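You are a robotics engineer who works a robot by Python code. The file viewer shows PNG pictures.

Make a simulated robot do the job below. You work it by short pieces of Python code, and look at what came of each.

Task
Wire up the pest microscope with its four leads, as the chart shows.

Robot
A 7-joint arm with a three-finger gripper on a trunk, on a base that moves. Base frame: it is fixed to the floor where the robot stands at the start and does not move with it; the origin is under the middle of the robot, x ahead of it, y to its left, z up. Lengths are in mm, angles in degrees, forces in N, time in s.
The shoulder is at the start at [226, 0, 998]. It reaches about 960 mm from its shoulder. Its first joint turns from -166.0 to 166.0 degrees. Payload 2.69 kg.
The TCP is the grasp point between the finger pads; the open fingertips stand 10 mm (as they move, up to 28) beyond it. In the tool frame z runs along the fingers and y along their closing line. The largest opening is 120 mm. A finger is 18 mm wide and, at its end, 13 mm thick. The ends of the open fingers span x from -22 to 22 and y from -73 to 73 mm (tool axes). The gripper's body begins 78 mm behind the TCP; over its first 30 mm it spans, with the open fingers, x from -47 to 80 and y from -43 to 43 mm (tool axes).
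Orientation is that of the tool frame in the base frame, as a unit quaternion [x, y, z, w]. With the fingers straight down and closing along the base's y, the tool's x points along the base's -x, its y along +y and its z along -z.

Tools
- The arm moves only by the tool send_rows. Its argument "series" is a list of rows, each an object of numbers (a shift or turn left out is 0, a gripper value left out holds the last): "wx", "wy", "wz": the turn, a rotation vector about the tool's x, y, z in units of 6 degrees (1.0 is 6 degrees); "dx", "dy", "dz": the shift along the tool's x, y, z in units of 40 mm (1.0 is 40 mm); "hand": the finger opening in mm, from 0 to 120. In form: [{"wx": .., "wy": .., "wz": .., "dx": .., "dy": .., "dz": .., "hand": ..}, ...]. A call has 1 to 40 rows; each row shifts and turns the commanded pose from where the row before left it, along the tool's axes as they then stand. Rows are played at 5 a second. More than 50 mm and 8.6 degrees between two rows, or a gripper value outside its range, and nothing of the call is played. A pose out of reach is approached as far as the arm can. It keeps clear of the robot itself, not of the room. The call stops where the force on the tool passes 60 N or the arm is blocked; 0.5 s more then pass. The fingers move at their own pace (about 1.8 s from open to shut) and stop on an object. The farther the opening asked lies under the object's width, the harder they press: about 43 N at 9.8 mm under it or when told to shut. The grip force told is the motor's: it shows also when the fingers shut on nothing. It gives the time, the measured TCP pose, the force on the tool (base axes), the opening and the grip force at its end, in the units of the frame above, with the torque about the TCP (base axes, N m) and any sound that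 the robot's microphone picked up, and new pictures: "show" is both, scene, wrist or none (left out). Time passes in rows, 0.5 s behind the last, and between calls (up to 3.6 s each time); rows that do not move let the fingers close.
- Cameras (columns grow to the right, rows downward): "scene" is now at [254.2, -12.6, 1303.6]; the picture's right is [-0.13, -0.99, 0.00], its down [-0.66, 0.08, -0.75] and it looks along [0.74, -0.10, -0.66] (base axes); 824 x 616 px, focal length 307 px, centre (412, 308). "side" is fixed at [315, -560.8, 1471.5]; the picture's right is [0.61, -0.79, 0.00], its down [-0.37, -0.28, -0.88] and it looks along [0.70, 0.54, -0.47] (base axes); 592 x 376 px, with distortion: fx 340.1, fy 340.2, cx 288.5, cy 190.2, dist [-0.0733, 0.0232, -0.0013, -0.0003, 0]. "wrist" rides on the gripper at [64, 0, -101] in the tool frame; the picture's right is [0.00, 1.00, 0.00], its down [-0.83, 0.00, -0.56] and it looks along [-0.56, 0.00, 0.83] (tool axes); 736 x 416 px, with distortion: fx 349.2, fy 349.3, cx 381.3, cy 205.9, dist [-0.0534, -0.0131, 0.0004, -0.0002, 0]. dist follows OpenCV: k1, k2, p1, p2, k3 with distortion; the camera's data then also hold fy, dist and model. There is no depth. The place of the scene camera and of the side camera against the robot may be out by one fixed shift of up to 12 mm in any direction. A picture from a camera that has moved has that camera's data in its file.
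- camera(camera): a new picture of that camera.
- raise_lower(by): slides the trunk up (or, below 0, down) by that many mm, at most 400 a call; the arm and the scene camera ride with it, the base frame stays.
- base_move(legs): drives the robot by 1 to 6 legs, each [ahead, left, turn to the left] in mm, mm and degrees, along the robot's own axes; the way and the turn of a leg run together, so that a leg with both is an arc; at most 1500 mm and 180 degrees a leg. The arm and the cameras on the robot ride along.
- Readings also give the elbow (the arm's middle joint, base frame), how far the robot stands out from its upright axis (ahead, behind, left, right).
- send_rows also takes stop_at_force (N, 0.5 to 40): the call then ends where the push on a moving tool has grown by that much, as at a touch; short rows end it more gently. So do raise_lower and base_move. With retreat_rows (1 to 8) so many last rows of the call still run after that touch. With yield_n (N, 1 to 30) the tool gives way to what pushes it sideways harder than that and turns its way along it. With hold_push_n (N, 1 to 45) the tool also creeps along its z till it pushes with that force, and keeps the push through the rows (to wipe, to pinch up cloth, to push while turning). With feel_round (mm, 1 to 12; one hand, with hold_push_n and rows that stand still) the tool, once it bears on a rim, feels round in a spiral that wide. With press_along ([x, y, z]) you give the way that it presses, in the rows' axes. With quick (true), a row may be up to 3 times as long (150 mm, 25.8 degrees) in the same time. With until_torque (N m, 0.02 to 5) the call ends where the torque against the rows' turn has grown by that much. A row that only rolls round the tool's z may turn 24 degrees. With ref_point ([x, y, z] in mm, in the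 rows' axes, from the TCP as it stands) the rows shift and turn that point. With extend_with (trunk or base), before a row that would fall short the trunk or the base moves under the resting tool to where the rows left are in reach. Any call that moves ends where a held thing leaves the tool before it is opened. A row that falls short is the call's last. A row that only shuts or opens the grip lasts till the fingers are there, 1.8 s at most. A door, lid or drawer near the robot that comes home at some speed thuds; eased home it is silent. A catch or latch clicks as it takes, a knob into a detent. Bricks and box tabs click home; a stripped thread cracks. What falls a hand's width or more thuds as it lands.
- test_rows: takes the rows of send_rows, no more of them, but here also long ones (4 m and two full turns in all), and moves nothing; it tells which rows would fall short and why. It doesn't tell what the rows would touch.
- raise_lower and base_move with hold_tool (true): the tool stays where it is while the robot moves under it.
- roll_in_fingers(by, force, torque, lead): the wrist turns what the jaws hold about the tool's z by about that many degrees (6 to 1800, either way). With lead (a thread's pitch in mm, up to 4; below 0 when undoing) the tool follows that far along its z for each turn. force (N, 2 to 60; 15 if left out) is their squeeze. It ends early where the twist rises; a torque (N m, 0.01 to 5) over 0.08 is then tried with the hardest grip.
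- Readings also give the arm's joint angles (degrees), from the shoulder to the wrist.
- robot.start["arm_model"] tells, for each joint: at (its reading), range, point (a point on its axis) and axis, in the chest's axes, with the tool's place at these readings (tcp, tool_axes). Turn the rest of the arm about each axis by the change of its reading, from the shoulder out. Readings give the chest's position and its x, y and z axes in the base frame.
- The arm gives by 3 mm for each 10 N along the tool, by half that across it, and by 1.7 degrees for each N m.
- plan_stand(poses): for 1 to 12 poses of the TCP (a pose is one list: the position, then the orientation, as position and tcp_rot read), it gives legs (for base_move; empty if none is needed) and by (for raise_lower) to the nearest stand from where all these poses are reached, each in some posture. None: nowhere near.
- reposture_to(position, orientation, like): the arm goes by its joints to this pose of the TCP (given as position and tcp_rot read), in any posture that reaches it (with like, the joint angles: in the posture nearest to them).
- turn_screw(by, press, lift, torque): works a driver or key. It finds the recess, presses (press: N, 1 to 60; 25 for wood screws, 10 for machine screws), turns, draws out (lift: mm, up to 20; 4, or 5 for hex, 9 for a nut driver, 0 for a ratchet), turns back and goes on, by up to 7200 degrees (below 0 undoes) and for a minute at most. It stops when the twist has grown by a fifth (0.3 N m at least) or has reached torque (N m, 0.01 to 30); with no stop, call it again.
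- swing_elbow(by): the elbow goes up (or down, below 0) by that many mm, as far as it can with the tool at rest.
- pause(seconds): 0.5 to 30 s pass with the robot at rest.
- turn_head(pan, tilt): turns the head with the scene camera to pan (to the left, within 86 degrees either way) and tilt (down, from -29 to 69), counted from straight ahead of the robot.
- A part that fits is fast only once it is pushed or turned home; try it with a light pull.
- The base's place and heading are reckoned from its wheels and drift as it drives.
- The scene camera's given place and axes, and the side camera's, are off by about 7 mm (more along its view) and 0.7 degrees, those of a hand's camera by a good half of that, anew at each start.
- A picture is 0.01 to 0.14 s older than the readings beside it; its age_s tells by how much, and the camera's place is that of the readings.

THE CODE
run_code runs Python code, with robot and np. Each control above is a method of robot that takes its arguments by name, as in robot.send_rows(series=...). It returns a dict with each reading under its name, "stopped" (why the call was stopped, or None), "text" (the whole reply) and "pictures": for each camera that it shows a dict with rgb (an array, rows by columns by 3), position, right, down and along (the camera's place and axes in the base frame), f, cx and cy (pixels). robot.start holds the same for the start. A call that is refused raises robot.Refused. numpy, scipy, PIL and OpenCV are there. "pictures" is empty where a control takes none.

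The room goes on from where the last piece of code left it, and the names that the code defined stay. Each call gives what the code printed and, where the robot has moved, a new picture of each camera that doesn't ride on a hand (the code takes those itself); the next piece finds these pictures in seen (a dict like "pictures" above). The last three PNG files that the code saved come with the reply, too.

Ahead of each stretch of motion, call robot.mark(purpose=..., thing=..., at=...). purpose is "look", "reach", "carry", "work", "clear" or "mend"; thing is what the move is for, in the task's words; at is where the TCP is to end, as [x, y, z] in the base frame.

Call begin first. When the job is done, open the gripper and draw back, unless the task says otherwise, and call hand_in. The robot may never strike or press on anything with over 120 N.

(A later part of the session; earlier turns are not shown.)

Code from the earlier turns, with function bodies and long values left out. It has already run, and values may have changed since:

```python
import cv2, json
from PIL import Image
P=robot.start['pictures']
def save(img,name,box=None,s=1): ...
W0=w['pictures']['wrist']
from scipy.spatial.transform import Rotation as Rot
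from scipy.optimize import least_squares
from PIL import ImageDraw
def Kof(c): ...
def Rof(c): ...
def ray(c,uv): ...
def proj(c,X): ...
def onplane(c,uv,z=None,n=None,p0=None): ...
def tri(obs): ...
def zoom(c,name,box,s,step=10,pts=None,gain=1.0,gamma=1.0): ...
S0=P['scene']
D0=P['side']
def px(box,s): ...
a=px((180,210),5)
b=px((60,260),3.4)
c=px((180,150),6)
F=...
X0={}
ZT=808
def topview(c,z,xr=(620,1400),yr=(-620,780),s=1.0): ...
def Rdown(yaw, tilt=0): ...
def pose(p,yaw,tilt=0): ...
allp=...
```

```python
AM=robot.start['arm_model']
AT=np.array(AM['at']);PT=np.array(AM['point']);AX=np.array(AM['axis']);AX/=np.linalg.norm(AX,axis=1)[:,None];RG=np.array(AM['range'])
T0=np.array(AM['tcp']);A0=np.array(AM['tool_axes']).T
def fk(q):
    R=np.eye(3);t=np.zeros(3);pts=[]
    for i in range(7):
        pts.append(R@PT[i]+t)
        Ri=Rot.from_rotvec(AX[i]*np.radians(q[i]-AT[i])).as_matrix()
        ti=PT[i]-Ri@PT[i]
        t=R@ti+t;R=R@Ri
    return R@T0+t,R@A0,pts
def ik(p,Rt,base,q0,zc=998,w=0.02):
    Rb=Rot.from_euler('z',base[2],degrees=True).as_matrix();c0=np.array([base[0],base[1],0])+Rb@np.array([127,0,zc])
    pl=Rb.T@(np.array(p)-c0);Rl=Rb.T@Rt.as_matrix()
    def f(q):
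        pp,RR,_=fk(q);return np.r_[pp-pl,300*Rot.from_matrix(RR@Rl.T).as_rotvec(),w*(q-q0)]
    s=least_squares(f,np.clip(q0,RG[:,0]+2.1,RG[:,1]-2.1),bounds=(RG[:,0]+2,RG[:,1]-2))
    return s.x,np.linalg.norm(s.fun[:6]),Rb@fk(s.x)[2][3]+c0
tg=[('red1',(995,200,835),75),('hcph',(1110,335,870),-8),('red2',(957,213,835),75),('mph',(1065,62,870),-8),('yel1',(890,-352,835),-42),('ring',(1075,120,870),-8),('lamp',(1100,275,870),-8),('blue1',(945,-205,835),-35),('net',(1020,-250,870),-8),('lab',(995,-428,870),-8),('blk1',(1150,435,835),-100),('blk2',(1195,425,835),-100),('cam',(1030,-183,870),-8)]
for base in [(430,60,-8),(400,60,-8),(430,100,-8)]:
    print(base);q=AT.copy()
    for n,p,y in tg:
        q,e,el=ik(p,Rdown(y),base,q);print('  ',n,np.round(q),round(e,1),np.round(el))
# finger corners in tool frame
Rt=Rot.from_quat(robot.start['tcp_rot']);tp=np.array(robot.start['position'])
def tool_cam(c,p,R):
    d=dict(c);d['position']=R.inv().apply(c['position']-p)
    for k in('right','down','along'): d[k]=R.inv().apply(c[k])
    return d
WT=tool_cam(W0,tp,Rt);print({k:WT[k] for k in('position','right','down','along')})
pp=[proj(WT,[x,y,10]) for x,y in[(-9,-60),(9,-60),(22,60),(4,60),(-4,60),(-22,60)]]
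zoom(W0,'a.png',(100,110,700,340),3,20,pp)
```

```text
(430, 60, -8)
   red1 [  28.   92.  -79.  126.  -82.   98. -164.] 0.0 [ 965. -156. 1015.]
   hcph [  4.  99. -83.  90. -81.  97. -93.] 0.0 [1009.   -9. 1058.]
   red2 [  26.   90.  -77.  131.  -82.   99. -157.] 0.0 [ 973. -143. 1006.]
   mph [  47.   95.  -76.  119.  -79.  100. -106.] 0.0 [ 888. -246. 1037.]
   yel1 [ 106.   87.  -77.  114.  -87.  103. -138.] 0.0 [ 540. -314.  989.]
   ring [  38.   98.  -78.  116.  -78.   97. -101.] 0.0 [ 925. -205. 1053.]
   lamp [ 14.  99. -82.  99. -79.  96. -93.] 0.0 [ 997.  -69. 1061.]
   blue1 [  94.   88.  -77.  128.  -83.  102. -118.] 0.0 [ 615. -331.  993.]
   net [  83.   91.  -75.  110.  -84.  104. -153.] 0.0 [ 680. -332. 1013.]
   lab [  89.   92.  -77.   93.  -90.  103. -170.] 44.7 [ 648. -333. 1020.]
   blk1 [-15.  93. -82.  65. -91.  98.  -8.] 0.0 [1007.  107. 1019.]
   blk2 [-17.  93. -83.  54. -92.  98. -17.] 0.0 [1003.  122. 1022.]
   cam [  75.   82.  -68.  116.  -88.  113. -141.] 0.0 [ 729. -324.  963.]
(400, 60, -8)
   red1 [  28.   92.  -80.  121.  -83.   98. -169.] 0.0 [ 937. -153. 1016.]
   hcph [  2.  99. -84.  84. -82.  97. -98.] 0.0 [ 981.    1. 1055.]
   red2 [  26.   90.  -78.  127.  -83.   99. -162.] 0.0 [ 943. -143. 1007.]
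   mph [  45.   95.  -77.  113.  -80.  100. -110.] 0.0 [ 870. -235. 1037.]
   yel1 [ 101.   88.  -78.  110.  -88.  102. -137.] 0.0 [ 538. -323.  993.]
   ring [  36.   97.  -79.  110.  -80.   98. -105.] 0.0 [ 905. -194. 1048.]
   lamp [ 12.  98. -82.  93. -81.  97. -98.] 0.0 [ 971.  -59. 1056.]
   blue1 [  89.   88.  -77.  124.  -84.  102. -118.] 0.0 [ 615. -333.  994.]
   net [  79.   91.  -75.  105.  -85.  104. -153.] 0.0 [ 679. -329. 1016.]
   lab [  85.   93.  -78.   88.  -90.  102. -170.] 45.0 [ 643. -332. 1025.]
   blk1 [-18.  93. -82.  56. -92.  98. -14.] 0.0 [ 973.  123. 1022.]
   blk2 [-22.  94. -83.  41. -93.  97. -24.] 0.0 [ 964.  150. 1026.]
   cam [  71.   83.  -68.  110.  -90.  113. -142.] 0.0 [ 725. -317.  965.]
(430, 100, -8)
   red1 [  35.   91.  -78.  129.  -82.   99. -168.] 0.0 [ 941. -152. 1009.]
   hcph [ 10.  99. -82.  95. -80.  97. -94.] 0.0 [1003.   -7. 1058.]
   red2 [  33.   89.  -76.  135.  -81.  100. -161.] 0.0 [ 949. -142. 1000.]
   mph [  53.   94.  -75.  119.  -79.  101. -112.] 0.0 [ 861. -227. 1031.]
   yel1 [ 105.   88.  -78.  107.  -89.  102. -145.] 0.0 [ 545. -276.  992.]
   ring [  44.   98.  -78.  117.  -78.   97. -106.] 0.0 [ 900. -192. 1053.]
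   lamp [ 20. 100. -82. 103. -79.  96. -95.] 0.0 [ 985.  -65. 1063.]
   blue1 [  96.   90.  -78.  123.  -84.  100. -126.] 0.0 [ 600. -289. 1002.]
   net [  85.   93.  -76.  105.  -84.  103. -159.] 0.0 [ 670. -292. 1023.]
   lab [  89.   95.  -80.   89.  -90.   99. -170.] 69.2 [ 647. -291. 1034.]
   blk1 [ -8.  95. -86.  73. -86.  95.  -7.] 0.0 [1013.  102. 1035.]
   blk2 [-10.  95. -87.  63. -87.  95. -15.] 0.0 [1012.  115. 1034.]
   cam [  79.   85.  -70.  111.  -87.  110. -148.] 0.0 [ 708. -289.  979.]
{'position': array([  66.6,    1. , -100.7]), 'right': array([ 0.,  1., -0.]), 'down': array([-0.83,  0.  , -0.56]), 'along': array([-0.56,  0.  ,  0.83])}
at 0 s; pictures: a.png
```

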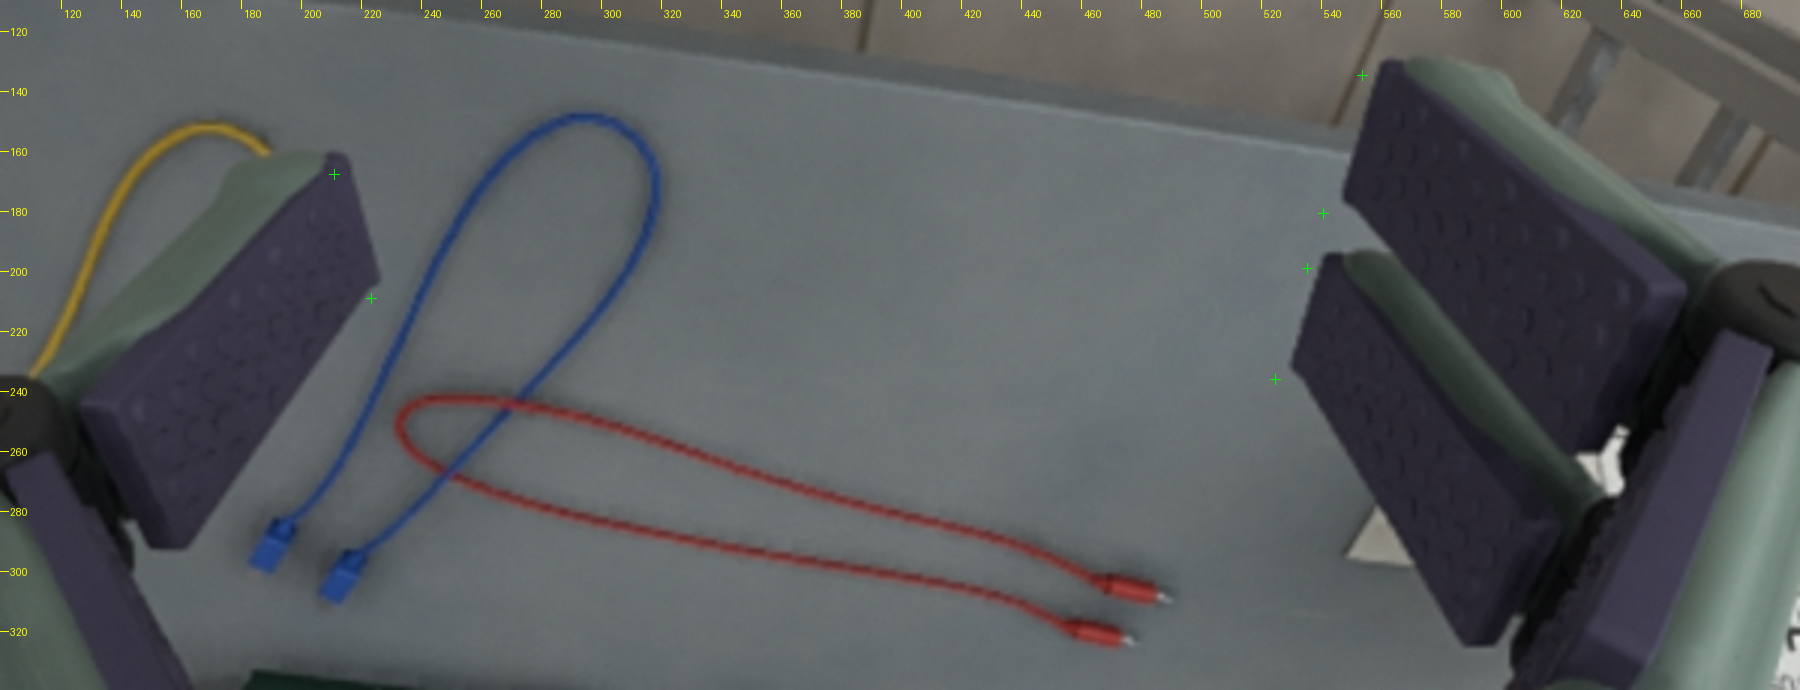

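```python
def ikm(p,Rt,base,q0,zc=998):
    Rb=Rot.from_euler('z',base[2],degrees=True).as_matrix();c0=np.array([base[0],base[1],0])+Rb@np.array([127,0,zc])
    pl=Rb.T@(np.array(p)-c0);Rl=Rb.T@Rt.as_matrix()
    def f(q):
        pp,RR,_=fk(q);m=np.minimum(q-RG[:,0],RG[:,1]-q)
        return np.r_[pp-pl,300*Rot.from_matrix(RR@Rl.T).as_rotvec(),0.003*(q-q0),2*np.exp(-m/10)]
    s=least_squares(f,np.clip(q0,RG[:,0]+.1,RG[:,1]-.1),bounds=(RG[:,0],RG[:,1]))
    q=s.x;return q,np.linalg.norm(s.fun[:6]),Rb@fk(q)[2][3]+c0,np.minimum(q-RG[:,0],RG[:,1]-q).min()
for base in [(420,20,-8),(420,-40,-8),(380,-40,-8),(400,0,0)]:
    print(base);q=AT.copy()
    for n,p,y in tg:
        q,e,el,m=ikm(p,Rdown(y),base,q);print('  ',n,np.round(q),round(e,1),np.round(el),round(m))
```

```text
(420, 20, -8)
   red1 [  22.   93.  -80.  121.  -82.   96. -163.] 0.0 [ 974. -158. 1025.] 9
   hcph [ -3. 102. -88.  82. -78.  94. -95.] 0.0 [ 998.   -8. 1076.] 21
   red2 [  20.   97.  -81.  126.  -80.   93. -156.] 0.0 [ 977. -147. 1045.] 16
   mph [  42.  102.  -81.  116.  -75.   93. -104.] 0.0 [ 898. -258. 1078.] 22
   yel1 [ 107.   99.  -84.  119.  -79.   91. -133.] 0.0 [ 528. -348. 1060.] 24
   ring [ 32. 102. -82. 112. -76.  93. -99.] 0.0 [ 935. -212. 1078.] 22
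   lamp [  7. 102. -86.  93. -78.  93. -94.] 0.0 [ 993.  -69. 1077.] 22
   blue1 [  91.   99.  -82.  131.  -78.   90. -113.] 0.0 [ 622. -367. 1060.] 16
   net [  82.  101.  -81.  113.  -76.   93. -148.] 0.0 [ 678. -363. 1075.] 22
   lab [  87.   90.  -74.   93.  -90.  106. -172.] 12.3 [ 649. -373. 1007.] 0
   blk1 [-23.  99. -95.  52. -79.  92. -13.] 0.0 [ 978.  117. 1054.] 23
   blk2 [ -29.  100. -101.   36.  -75.   91.  -24.] 0.0 [ 966.  146. 1052.] 24
   cam [  76.  102.  -80.  117.  -75.   93. -138.] 0.0 [ 715. -358. 1076.] 22
(420, -40, -8)
   red1 [  12.   96.  -83.  114.  -82.   94. -160.] 0.0 [ 993. -160. 1038.] 12
   hcph [-13. 102. -90.  71. -78.  94. -96.] 0.0 [ 992.   -6. 1075.] 21
   red2 [  10.   98.  -83.  119.  -80.   92. -154.] 0.0 [ 995. -146. 1052.] 18
   mph [ 33. 102. -81. 113. -76.  93. -98.] 0.0 [ 934. -274. 1078.] 22
   yel1 [ 106.   99.  -82.  128.  -78.   90. -123.] 0.0 [ 533. -410. 1060.] 19
   ring [ 23. 102. -83. 107. -76.  93. -95.] 0.0 [ 963. -223. 1078.] 22
   lamp [ -2. 102. -88.  84. -78.  93. -93.] 0.0 [ 998.  -71. 1076.] 22
   blue1 [  85.   99.  -80.  136.  -77.   90. -102.] 0.0 [ 660. -428. 1060.] 11
   net [  78.  102.  -80.  118.  -75.   93. -138.] 0.0 [ 702. -420. 1077.] 22
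   lab [  88.   96.  -79.  101.  -82.  100. -166.] 0.0 [ 639. -431. 1041.] 6
   blk1 [ -42.   99. -104.   24.  -74.   93.  -23.] 0.0 [ 924.  154. 1045.] 22
   blk2 [-44.  96. -93.  11. -86.  93. -32.] 16.8 [ 912.  169. 1034.] 9
   cam [  70.  102.  -79.  121.  -75.   93. -128.] 0.0 [ 749. -409. 1076.] 22
(380, -40, -8)
   red1 [  11.   93.  -81.  108.  -85.   97. -166.] 0.0 [ 956. -156. 1021.] 6
   hcph [ -16.  102.  -93.   61.  -78.   94. -103.] 0.0 [ 948.   13. 1074.] 21
   red2 [  10.   96.  -83.  113.  -82.   94. -160.] 0.0 [ 956. -147. 1039.] 12
   mph [  30.  102.  -83.  106.  -77.   93. -103.] 0.0 [ 903. -260. 1077.] 22
   yel1 [  99.   99.  -83.  123.  -79.   91. -122.] 0.0 [ 535. -421. 1060.] 24
   ring [  21.  102.  -85.  100.  -77.   93. -100.] 0.0 [ 929. -210. 1077.] 22
   lamp [  -5.  102.  -90.   75.  -78.   94. -100.] 0.0 [ 958.  -56. 1076.] 21
   blue1 [  79.   99.  -82.  129.  -78.   90. -102.] 0.0 [ 657. -424. 1060.] 18
   net [  72.  102.  -82.  111.  -76.   93. -140.] 0.0 [ 698. -412. 1077.] 22
   lab [  82.   96.  -80.   95.  -83.   99. -166.] 0.0 [ 639. -429. 1043.] 6
   blk1 [-45.  95. -86.  11. -93.  94. -31.] 19.2 [ 869.  173. 1033.] 9
   blk2 [ -43.   94.  -78.   11. -101.   92.  -34.] 40.4 [ 880.  160. 1032.] 9
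   cam [  65.  102.  -81.  114.  -76.   93. -130.] 0.0 [ 740. -398. 1076.] 22
(400, 0, 0)
   red1 [  31.   91.  -79.  119.  -84.   98. -166.] 0.0 [ 954. -155. 1014.] 6
   hcph [  6. 102. -89.  80. -78.  94. -98.] 0.0 [ 980.   -1. 1076.] 21
   red2 [  30.   95.  -81.  124.  -81.   95. -160.] 0.0 [ 955. -147. 1035.] 12
   mph [  50.  102.  -81.  113.  -76.   93. -108.] 0.0 [ 879. -247. 1078.] 22
   yel1 [ 112.   99.  -85.  115.  -79.   91. -134.] 0.0 [ 529. -343. 1060.] 24
   ring [  41.  102.  -82.  109.  -76.   93. -103.] 0.0 [ 915. -203. 1078.] 22
   lamp [ 16. 102. -86.  90. -78.  93. -97.] 0.0 [ 974.  -63. 1077.] 22
   blue1 [  97.   99.  -82.  127.  -78.   90. -115.] 0.0 [ 617. -356. 1060.] 20
   net [  88.  101.  -82.  108.  -77.   94. -150.] 0.0 [ 674. -351. 1074.] 21
   lab [  92.   91.  -76.   90.  -90.  104. -172.] 19.9 [ 647. -361. 1015.] 0
   blk1 [-15.  99. -96.  49. -79.  92. -16.] 0.0 [ 961.  127. 1054.] 23
   blk2 [ -22.  100. -103.   31.  -74.   92.  -28.] 0.0 [ 945.  164. 1050.] 23
   cam [  83.  102.  -81.  113.  -76.   93. -140.] 0.0 [ 707. -344. 1076.] 22
at 0 s; pictures: none, as the robot has not moved
```

```python
LOG=[]
def rd(r):
    global CUR
    if 'position' in r: CUR=r
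    print({k:r.get(k) for k in('stopped','clock','position','tcp_rot','force','moment','grip_width','gripper_force','joint angles','elbow','robot x, y, heading','trunk travel left (down, up)')})
    for l in r['text'].split('\n'):
        if not any(l.startswith(k) for k in('clock','position','tcp_rot','force:','moment','grip_w','gripper_f','joint','elbow','trunk tr','robot x','stands','chest','head')): print('   >',l)
    return r
WS={}
def snap(name,n=4):
    ims=[robot.camera(camera='wrist')['pictures']['wrist'] for i in range(n)]
    c=dict(ims[-1]);c['rgb']=np.mean([i['rgb'].astype(np.float32) for i in ims],0).round().astype(np.uint8)
    c['tcp']=np.array(CUR['position']);c['q']=np.array(CUR['tcp_rot']);c['grip']=CUR['grip_width'];c['joints']=CUR['joint angles']
    WS[name]=c;t=tool_cam(c,c['tcp'],Rot.from_quat(c['q']))
    print(name,'cam in tool',t['position'],np.round(t['along'],4).tolist(),np.round(t['right'],4).tolist())
    return c
CUR=robot.start
snap('w0')
robot.mark(purpose='reach',thing='red lead',at=[970,-98,1089])
r=rd(robot.base_move(legs=[[402,-42,-8.2]]))
c=snap('w1');save(c['rgb'],'a.png',None,2)
```

```text
w0 cam in tool [  66.6    1.  -100.7] [-0.5556, 0.0025, 0.8315] [0.0038, 1.0, -0.0004]
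{'stopped': None, 'clock': 2.8, 'position': [975.6, -100.4, 1089.1], 'tcp_rot': [0.073, 0.997, 0.0, 0.0], 'force': [1.3, 0.1, 0.0], 'moment': [0.01, -0.01, 0.0], 'grip_width': 120.1, 'gripper_force': 0.1, 'joint angles': [52.1, 111.9, -51.9, 108.5, -53.8, 115.1, -107.6], 'elbow': [811.0, -372.0, 1152.1], 'robot x, y, heading': [401.2, -72.2, -8.3], 'trunk travel left (down, up)': [-575.0, 38.0]}
w1 cam in tool [  66.      0.69 -101.2 ] [-0.5564, 0.0032, 0.8309] [0.0047, 1.0, -0.0008]
at 3 s; pictures: scene, side, a.png
```

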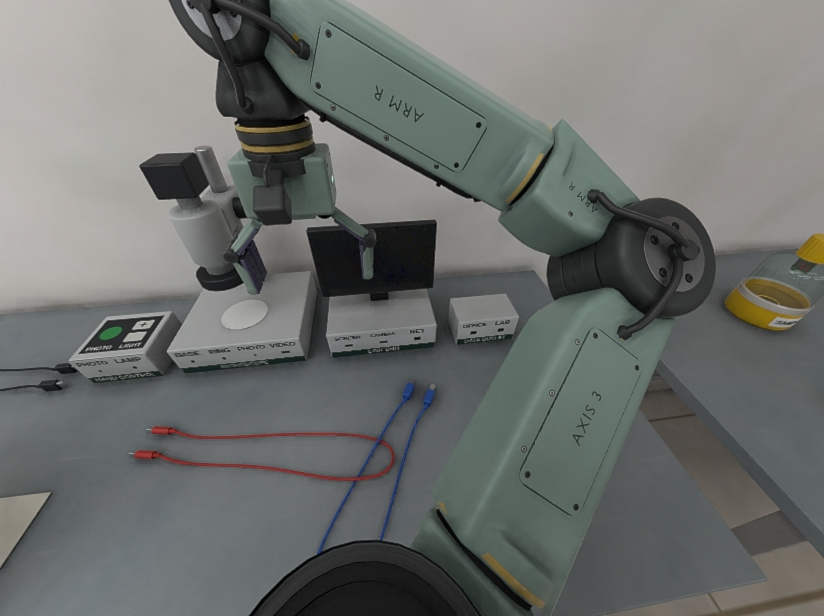

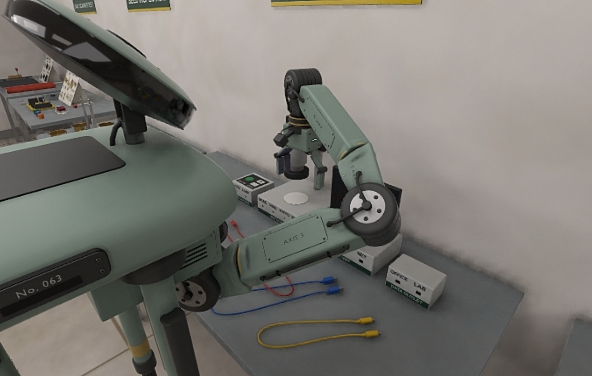

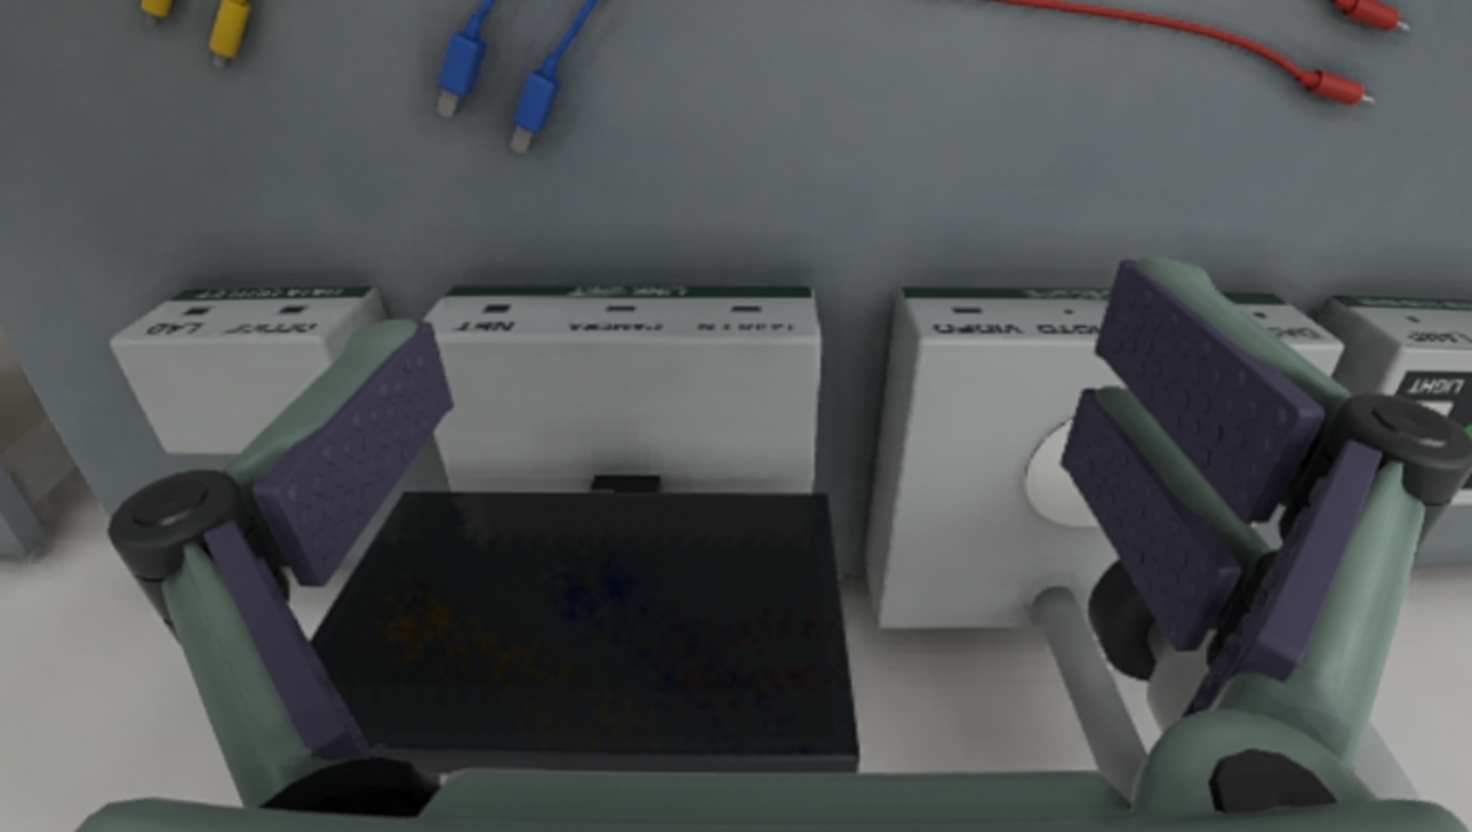

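```python
S1=seen['scene'];D1=seen['side']
zoom(WS['w1'],'a.png',(620,0,720,70),14,5)
zoom(WS['w1'],'b.png',(50,0,320,90),6,10)
zoom(WS['w1'],'c.png',(50,130,736,185),2.8,20,gain=1.3)
```

```text
at 3 s; pictures: a.png, b.png, c.png
```

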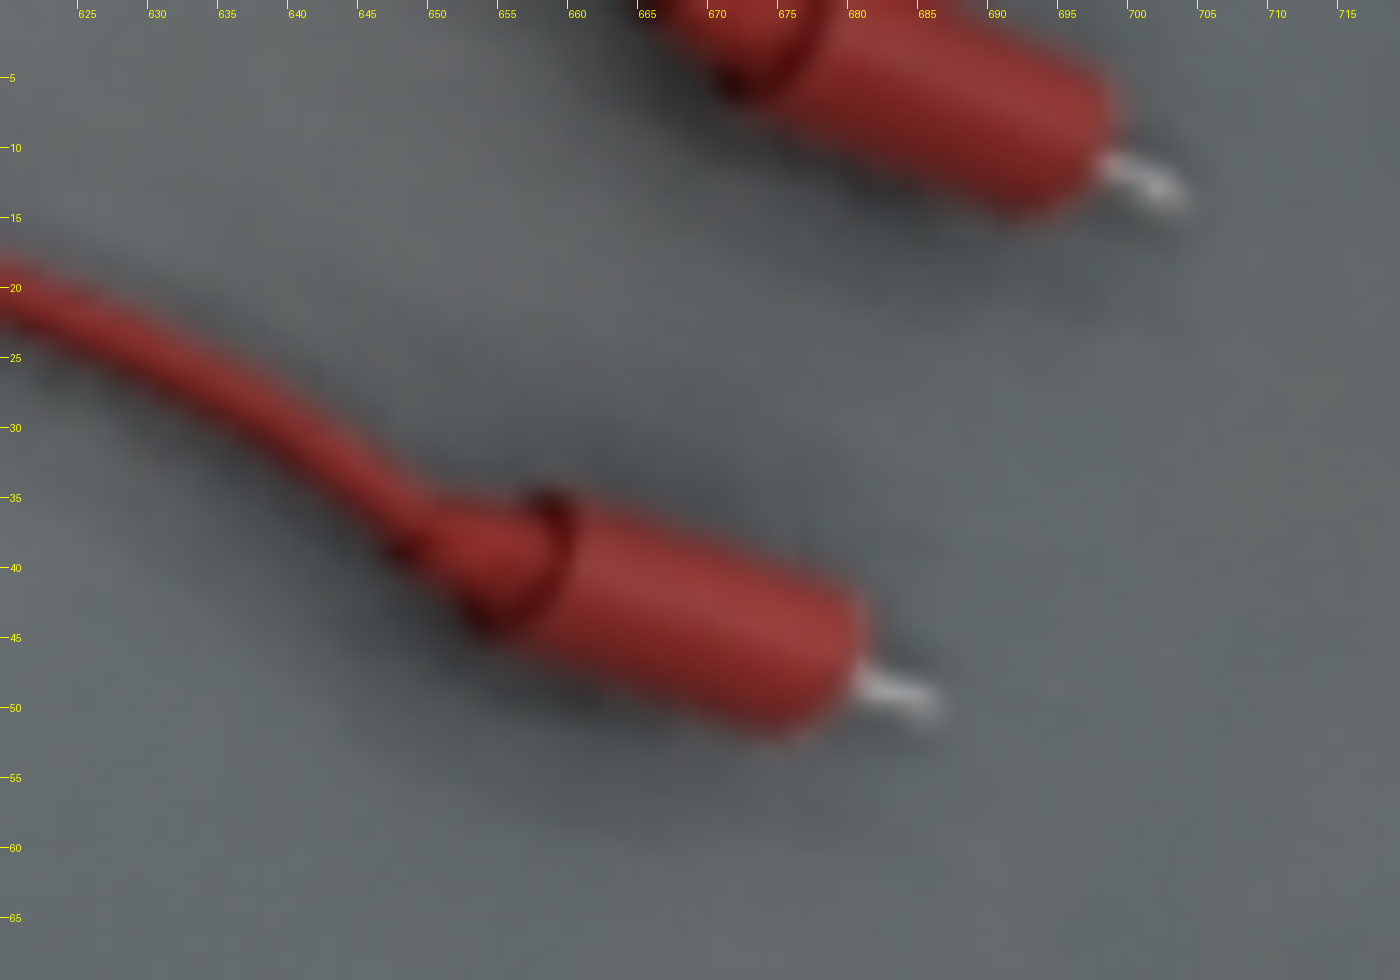

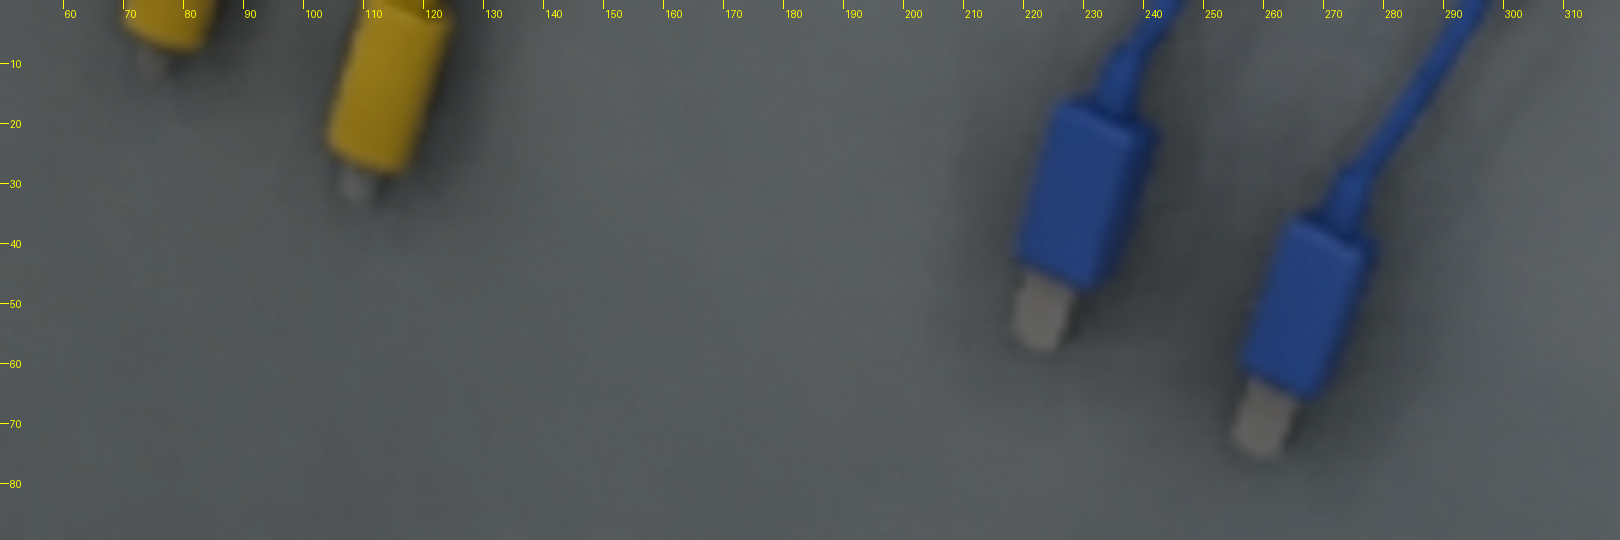

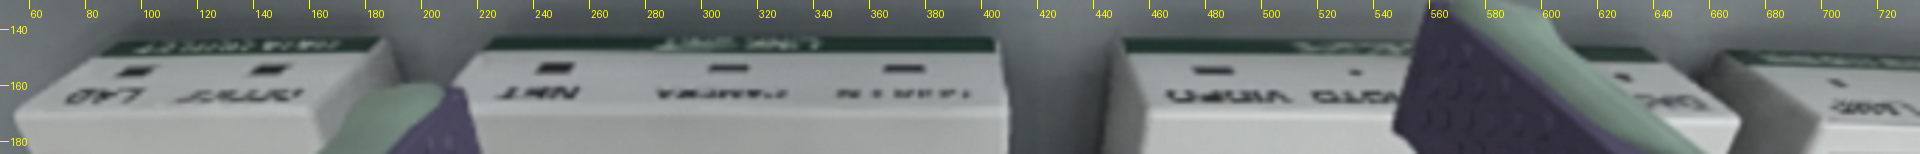

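```python
def blob(c,uv,r=(6,4)):
    g=c['rgb'].astype(float).mean(2);u,v=int(round(uv[0])),int(round(uv[1]))
    for it in range(2):
        w=g[v-r[1]:v+r[1]+1,u-r[0]:u+r[0]+1];bg=np.percentile(w,70);d=np.clip(bg-w-0.2*(bg-w.min()),0,None)
        Y,X=np.mgrid[v-r[1]:v+r[1]+1,u-r[0]:u+r[0]+1];cu,cv_=(d*X).sum()/d.sum(),(d*Y).sum()/d.sum();u,v=int(round(cu)),int(round(cv_))
    return np.array([cu,cv_])
e=px((50,130),2.8);w0=WS['w0'];w1=WS['w1']
OBS={}
for k,uv,r in [('l_net',e(555,68),(9,3)),('l_camera',e(728,68),(9,3)),('l_screen',e(904,68),(9,3)),('m_video',e(1213,70),(9,3)),('m_photo',e(1355,73),(4,3)),('m_base',e(1624,77),(4,3)),('hc_lamp',e(1838,82),(4,3))]:
    u1=blob(w1,uv,r);u0=blob(w0,F[k][1],(min(r[0],7),3));OBS[k]={'w0':u0,'w1':u1}
    print(k,*tri([(w0,u0),(w1,u1)]))
f=px((620,0),14)
print('red1 tip',*tri([(w0,b(1422,217)),(w1,f(940,705))]));print('red2 tip',*tri([(w0,b(1465,170)),(w1,f(1187,200))]))
print('red1 c',*tri([(w0,b(1381,208)),(w1,f(675,625))]))
for n,uv in dict(tip=f(940,705),front=f(825,672),rear=f(525,565),boot=f(410,530)).items(): print(n,onplane(w1,uv,812))
g=px((50,0),6)
for n,uv in dict(b1_rl=g(1290,212),b1_rr=g(1362,243),b1_fl=g(1240,365),b1_fr=g(1312,400)).items(): print(n,onplane(w1,uv,820))
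zoom(S1,'a.png',(0,290,540,500),3.4,20)
```

```text
l_net [1055.72 -267.47  831.31] [array([ 2.4, -0.1]), array([-3.7, -0.2])]
l_camera [1065.14 -196.96  832.82] [array([2.4, 0.3]), array([-3.8, -0.5])]
l_screen [1074.38 -127.05  834.28] [array([2.2, 0.7]), array([-3.6, -0.8])]
m_video [1091.24   -4.44  836.31] [array([1.7, 1.1]), array([-3.1, -1.2])]
m_photo [1099.2    52.39  837.13] [array([1.6, 1.3]), array([-3.1, -1.3])]
m_base [1115.91  165.21  837.39] [array([1.2, 1.2]), array([-2.6, -1.2])]
hc_lamp [1130.89  266.14  837.26] [array([1. , 1.1]), array([-2.1, -1. ])]
red1 tip [1008.42  225.73  806.6 ] [array([1.7, 1.5]), array([-3.4, -1.2])]
red2 tip [971.79 240.41 806.04] [array([1.3, 1.1]), array([-2.5, -0.9])]
red1 c [1001.57  203.21  805.3 ] [array([1.3, 1.1]), array([-2.6, -0.9])]
tip [1008.62  225.8   812.  ]
front [1005.5   215.11  812.  ]
rear [995.84 187.9  812.  ]
boot [992.61 177.95 812.  ]
b1_rl [ 940.7  -209.34  820.  ]
b1_rr [ 947.18 -199.02  820.  ]
b1_fl [ 962.5  -225.11  820.  ]
b1_fr [ 969.96 -214.73  820.  ]
at 3 s; pictures: a.png
```

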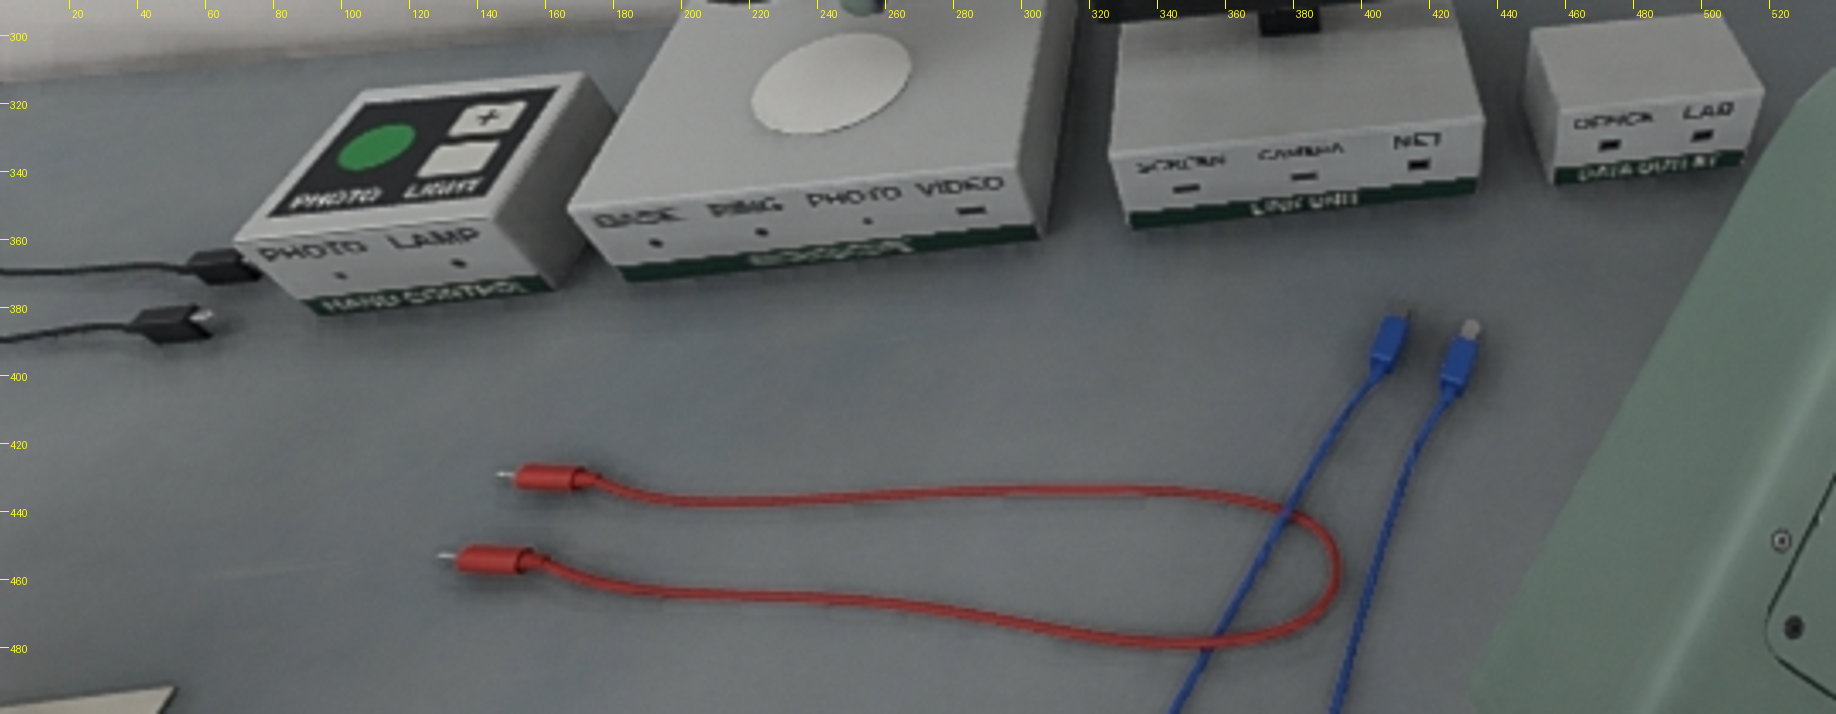

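```python
from scipy.spatial.transform import Slerp
def cur(): return np.array(CUR['position'],float),Rot.from_quat(CUR['tcp_rot'])
def rows_from(poses,p0,R0,hands=None):
    rows=[];p,R=p0,R0
    for i,(pp,RR) in enumerate(poses):
        d=R.inv().apply(pp-p)/40;w=np.degrees((R.inv()*RR).as_rotvec())/6
        row=dict(dx=float(d[0]),dy=float(d[1]),dz=float(d[2]),wx=float(w[0]),wy=float(w[1]),wz=float(w[2]))
        if hands is not None and hands[i] is not None: row['hand']=float(hands[i])
        rows.append(row);p,R=pp,RR
    return rows
def path(wps,p0,R0,v=36,wv=7,blend=40,acc=3,hand=None,hand_from=0.0):
    # wps: list of (pos,Rot); rounded corners, eased start and end
    Ps=[np.array(p0,float)]+[np.array(w[0],float) for w in wps];Rs=[R0]+[w[1] for w in wps]
    n=len(Ps);sl=Slerp(np.arange(n),Rot.concatenate(Rs))
    Q=[np.r_[P_,i] for i,P_ in enumerate(Ps)];dense=[]
    L=[max(np.linalg.norm(Ps[i+1]-Ps[i]),1e-6) for i in range(n-1)]
    start=Q[0]
    for i in range(1,n):
        if i<n-1:
            bl=blend[i-1] if hasattr(blend,'__len__') else blend
            a_=Q[i]+(Q[i-1]-Q[i])*min(bl/L[i-1],.5);b_=Q[i]+(Q[i+1]-Q[i])*min(bl/L[i],.5)
        else: a_=Q[i]
        dense+= [start+(a_-start)*t for t in np.linspace(0,1,40,endpoint=False)]
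        if i<n-1:
            dense+=[(1-t)**2*a_+2*t*(1-t)*Q[i]+t*t*b_ for t in np.linspace(0,1,30,endpoint=False)];start=b_
    dense=np.array(dense+[Q[-1]]);RR=sl(np.clip(dense[:,3],0,n-1))
    ds=np.linalg.norm(np.diff(dense[:,:3],axis=0),axis=1)/v;da=np.degrees((RR[:-1].inv()*RR[1:]).magnitude())/wv
    s=np.r_[0,np.cumsum(np.maximum(np.maximum(ds,da),1e-9))]
    N=1
    while True:
        wgt=np.array([min(1,(k+1)/(acc+1),(N-k)/(acc+1)) for k in range(N)])
        if wgt.sum()>=s[-1]: break
        N+=1
    ss=np.cumsum(wgt)/wgt.sum()*s[-1]
    out=[]
    for x in ss:
        q=np.array([np.interp(x,s,dense[:,j]) for j in range(4)]);out.append((q[:3],sl(np.clip(q[3],0,n-1))))
    hands=None if hand is None else [hand if x/s[-1]>=hand_from else None for x in ss]
    return rows_from(out,np.array(p0,float),R0,hands),out
def yawof(R): v=R.apply([-1,0,0]);return np.degrees(np.arctan2(v[1],v[0]))
def dirv(y): return np.array([np.cos(np.radians(y)),np.sin(np.radians(y)),0])
p0,R0=cur()
goal=(np.array([997.5,192.5,895]),Rdown(70.5))
rows,ps=path([((985,130,960),Rdown(55)),goal],p0,R0,hand=32,blend=120)
print(len(rows));t=robot.test_rows(series=rows);print(t)
```

```text
16
{'stopped': None, 'text': 'every row is in reach', 'every row is in reach': '', 'pictures': {}}
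at 3 s; pictures: scene, side
```

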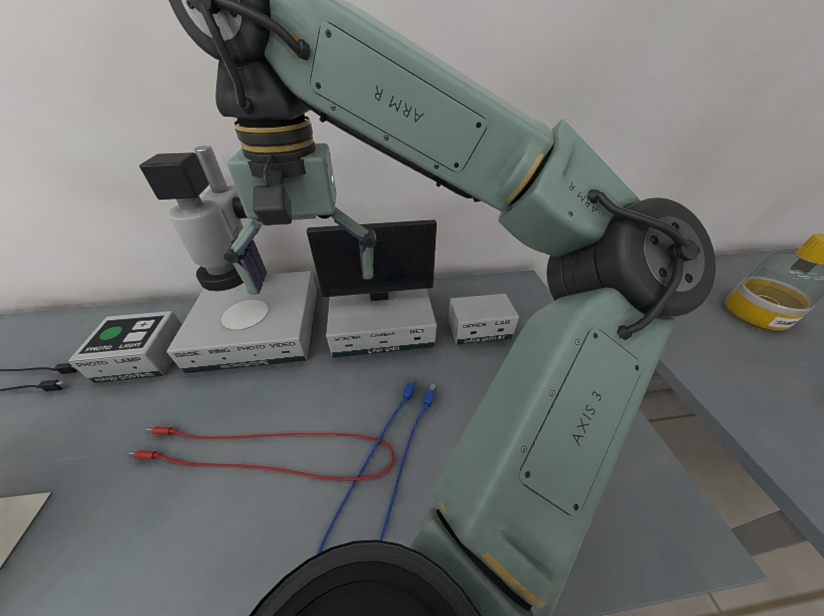

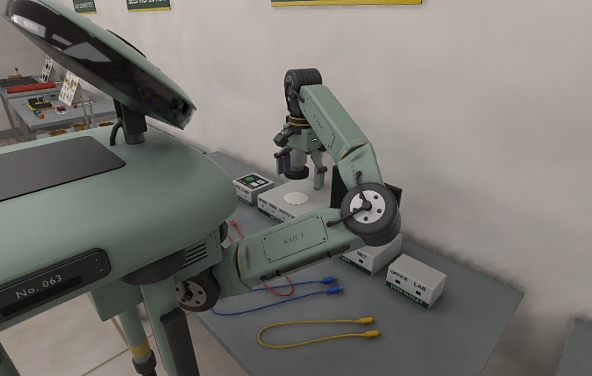

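```python
robot.mark(purpose='reach',thing='red lead, first plug',at=goal[0].tolist())
r=rd(robot.send_rows(series=rows))
print(yawof(cur()[1]))
c=snap('r1_pre');save(c['rgb'],'a.png',None,2)
```

```text
{'stopped': None, 'clock': 6.4, 'position': [998.0, 194.3, 894.0], 'tcp_rot': [-0.58, 0.815, 0.0, 0.0], 'force': [0.5, 0.1, 1.6], 'moment': [0.02, -0.04, 0.02], 'grip_width': 32.8, 'gripper_force': 0.1, 'joint angles': [6.8, 100.1, -78.2, 105.0, -77.0, 98.5, -158.9], 'elbow': [975.1, -163.1, 1067.4], 'robot x, y, heading': [401.6, -72.3, -8.3], 'trunk travel left (down, up)': [-575.0, 38.0]}
70.87560292335874
r1_pre cam in tool [  64.05    0.65 -101.1 ] [-0.5554, 0.005, 0.8315] [0.0064, 1.0, -0.0019]
at 6 s; pictures: scene, side, a.png
```

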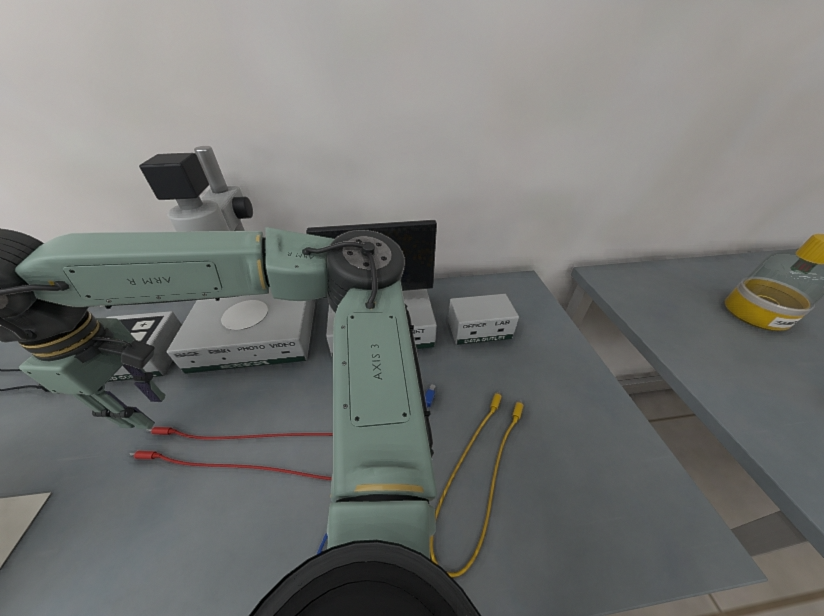

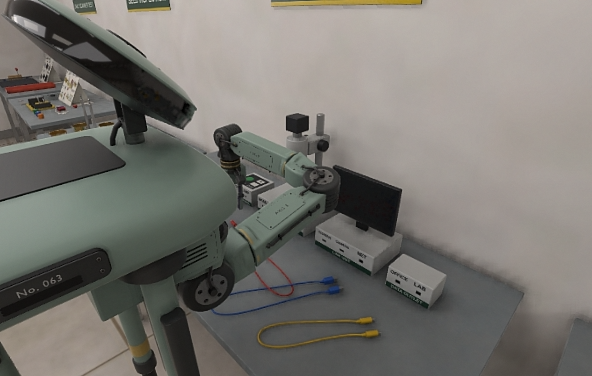

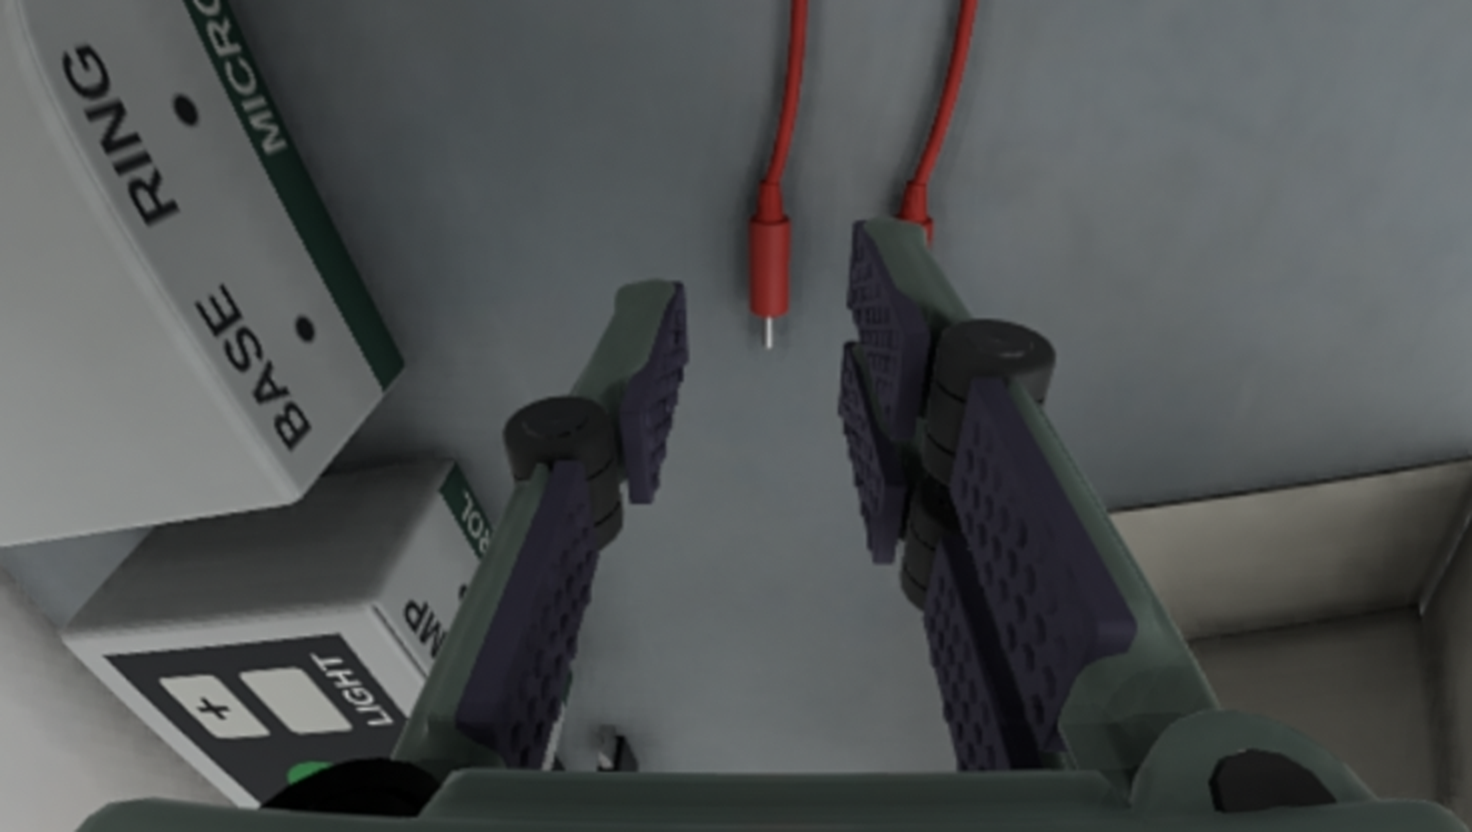

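```python
c=WS['r1_pre']
zoom(c,'a.png',(295,80,485,215),9,10,gain=1.5)
im1=zoom(w1,None,(170,145,240,215),10,10,gain=1.8);im2=zoom(w1,None,(520,120,610,245),10,10,gain=1.8)
im=Image.new('RGB',(1620,1250));im.paste(im1,(0,0));im.paste(im2,(710,0));im.save('b.png')
```

```text
at 6 s; pictures: a.png, b.png
```

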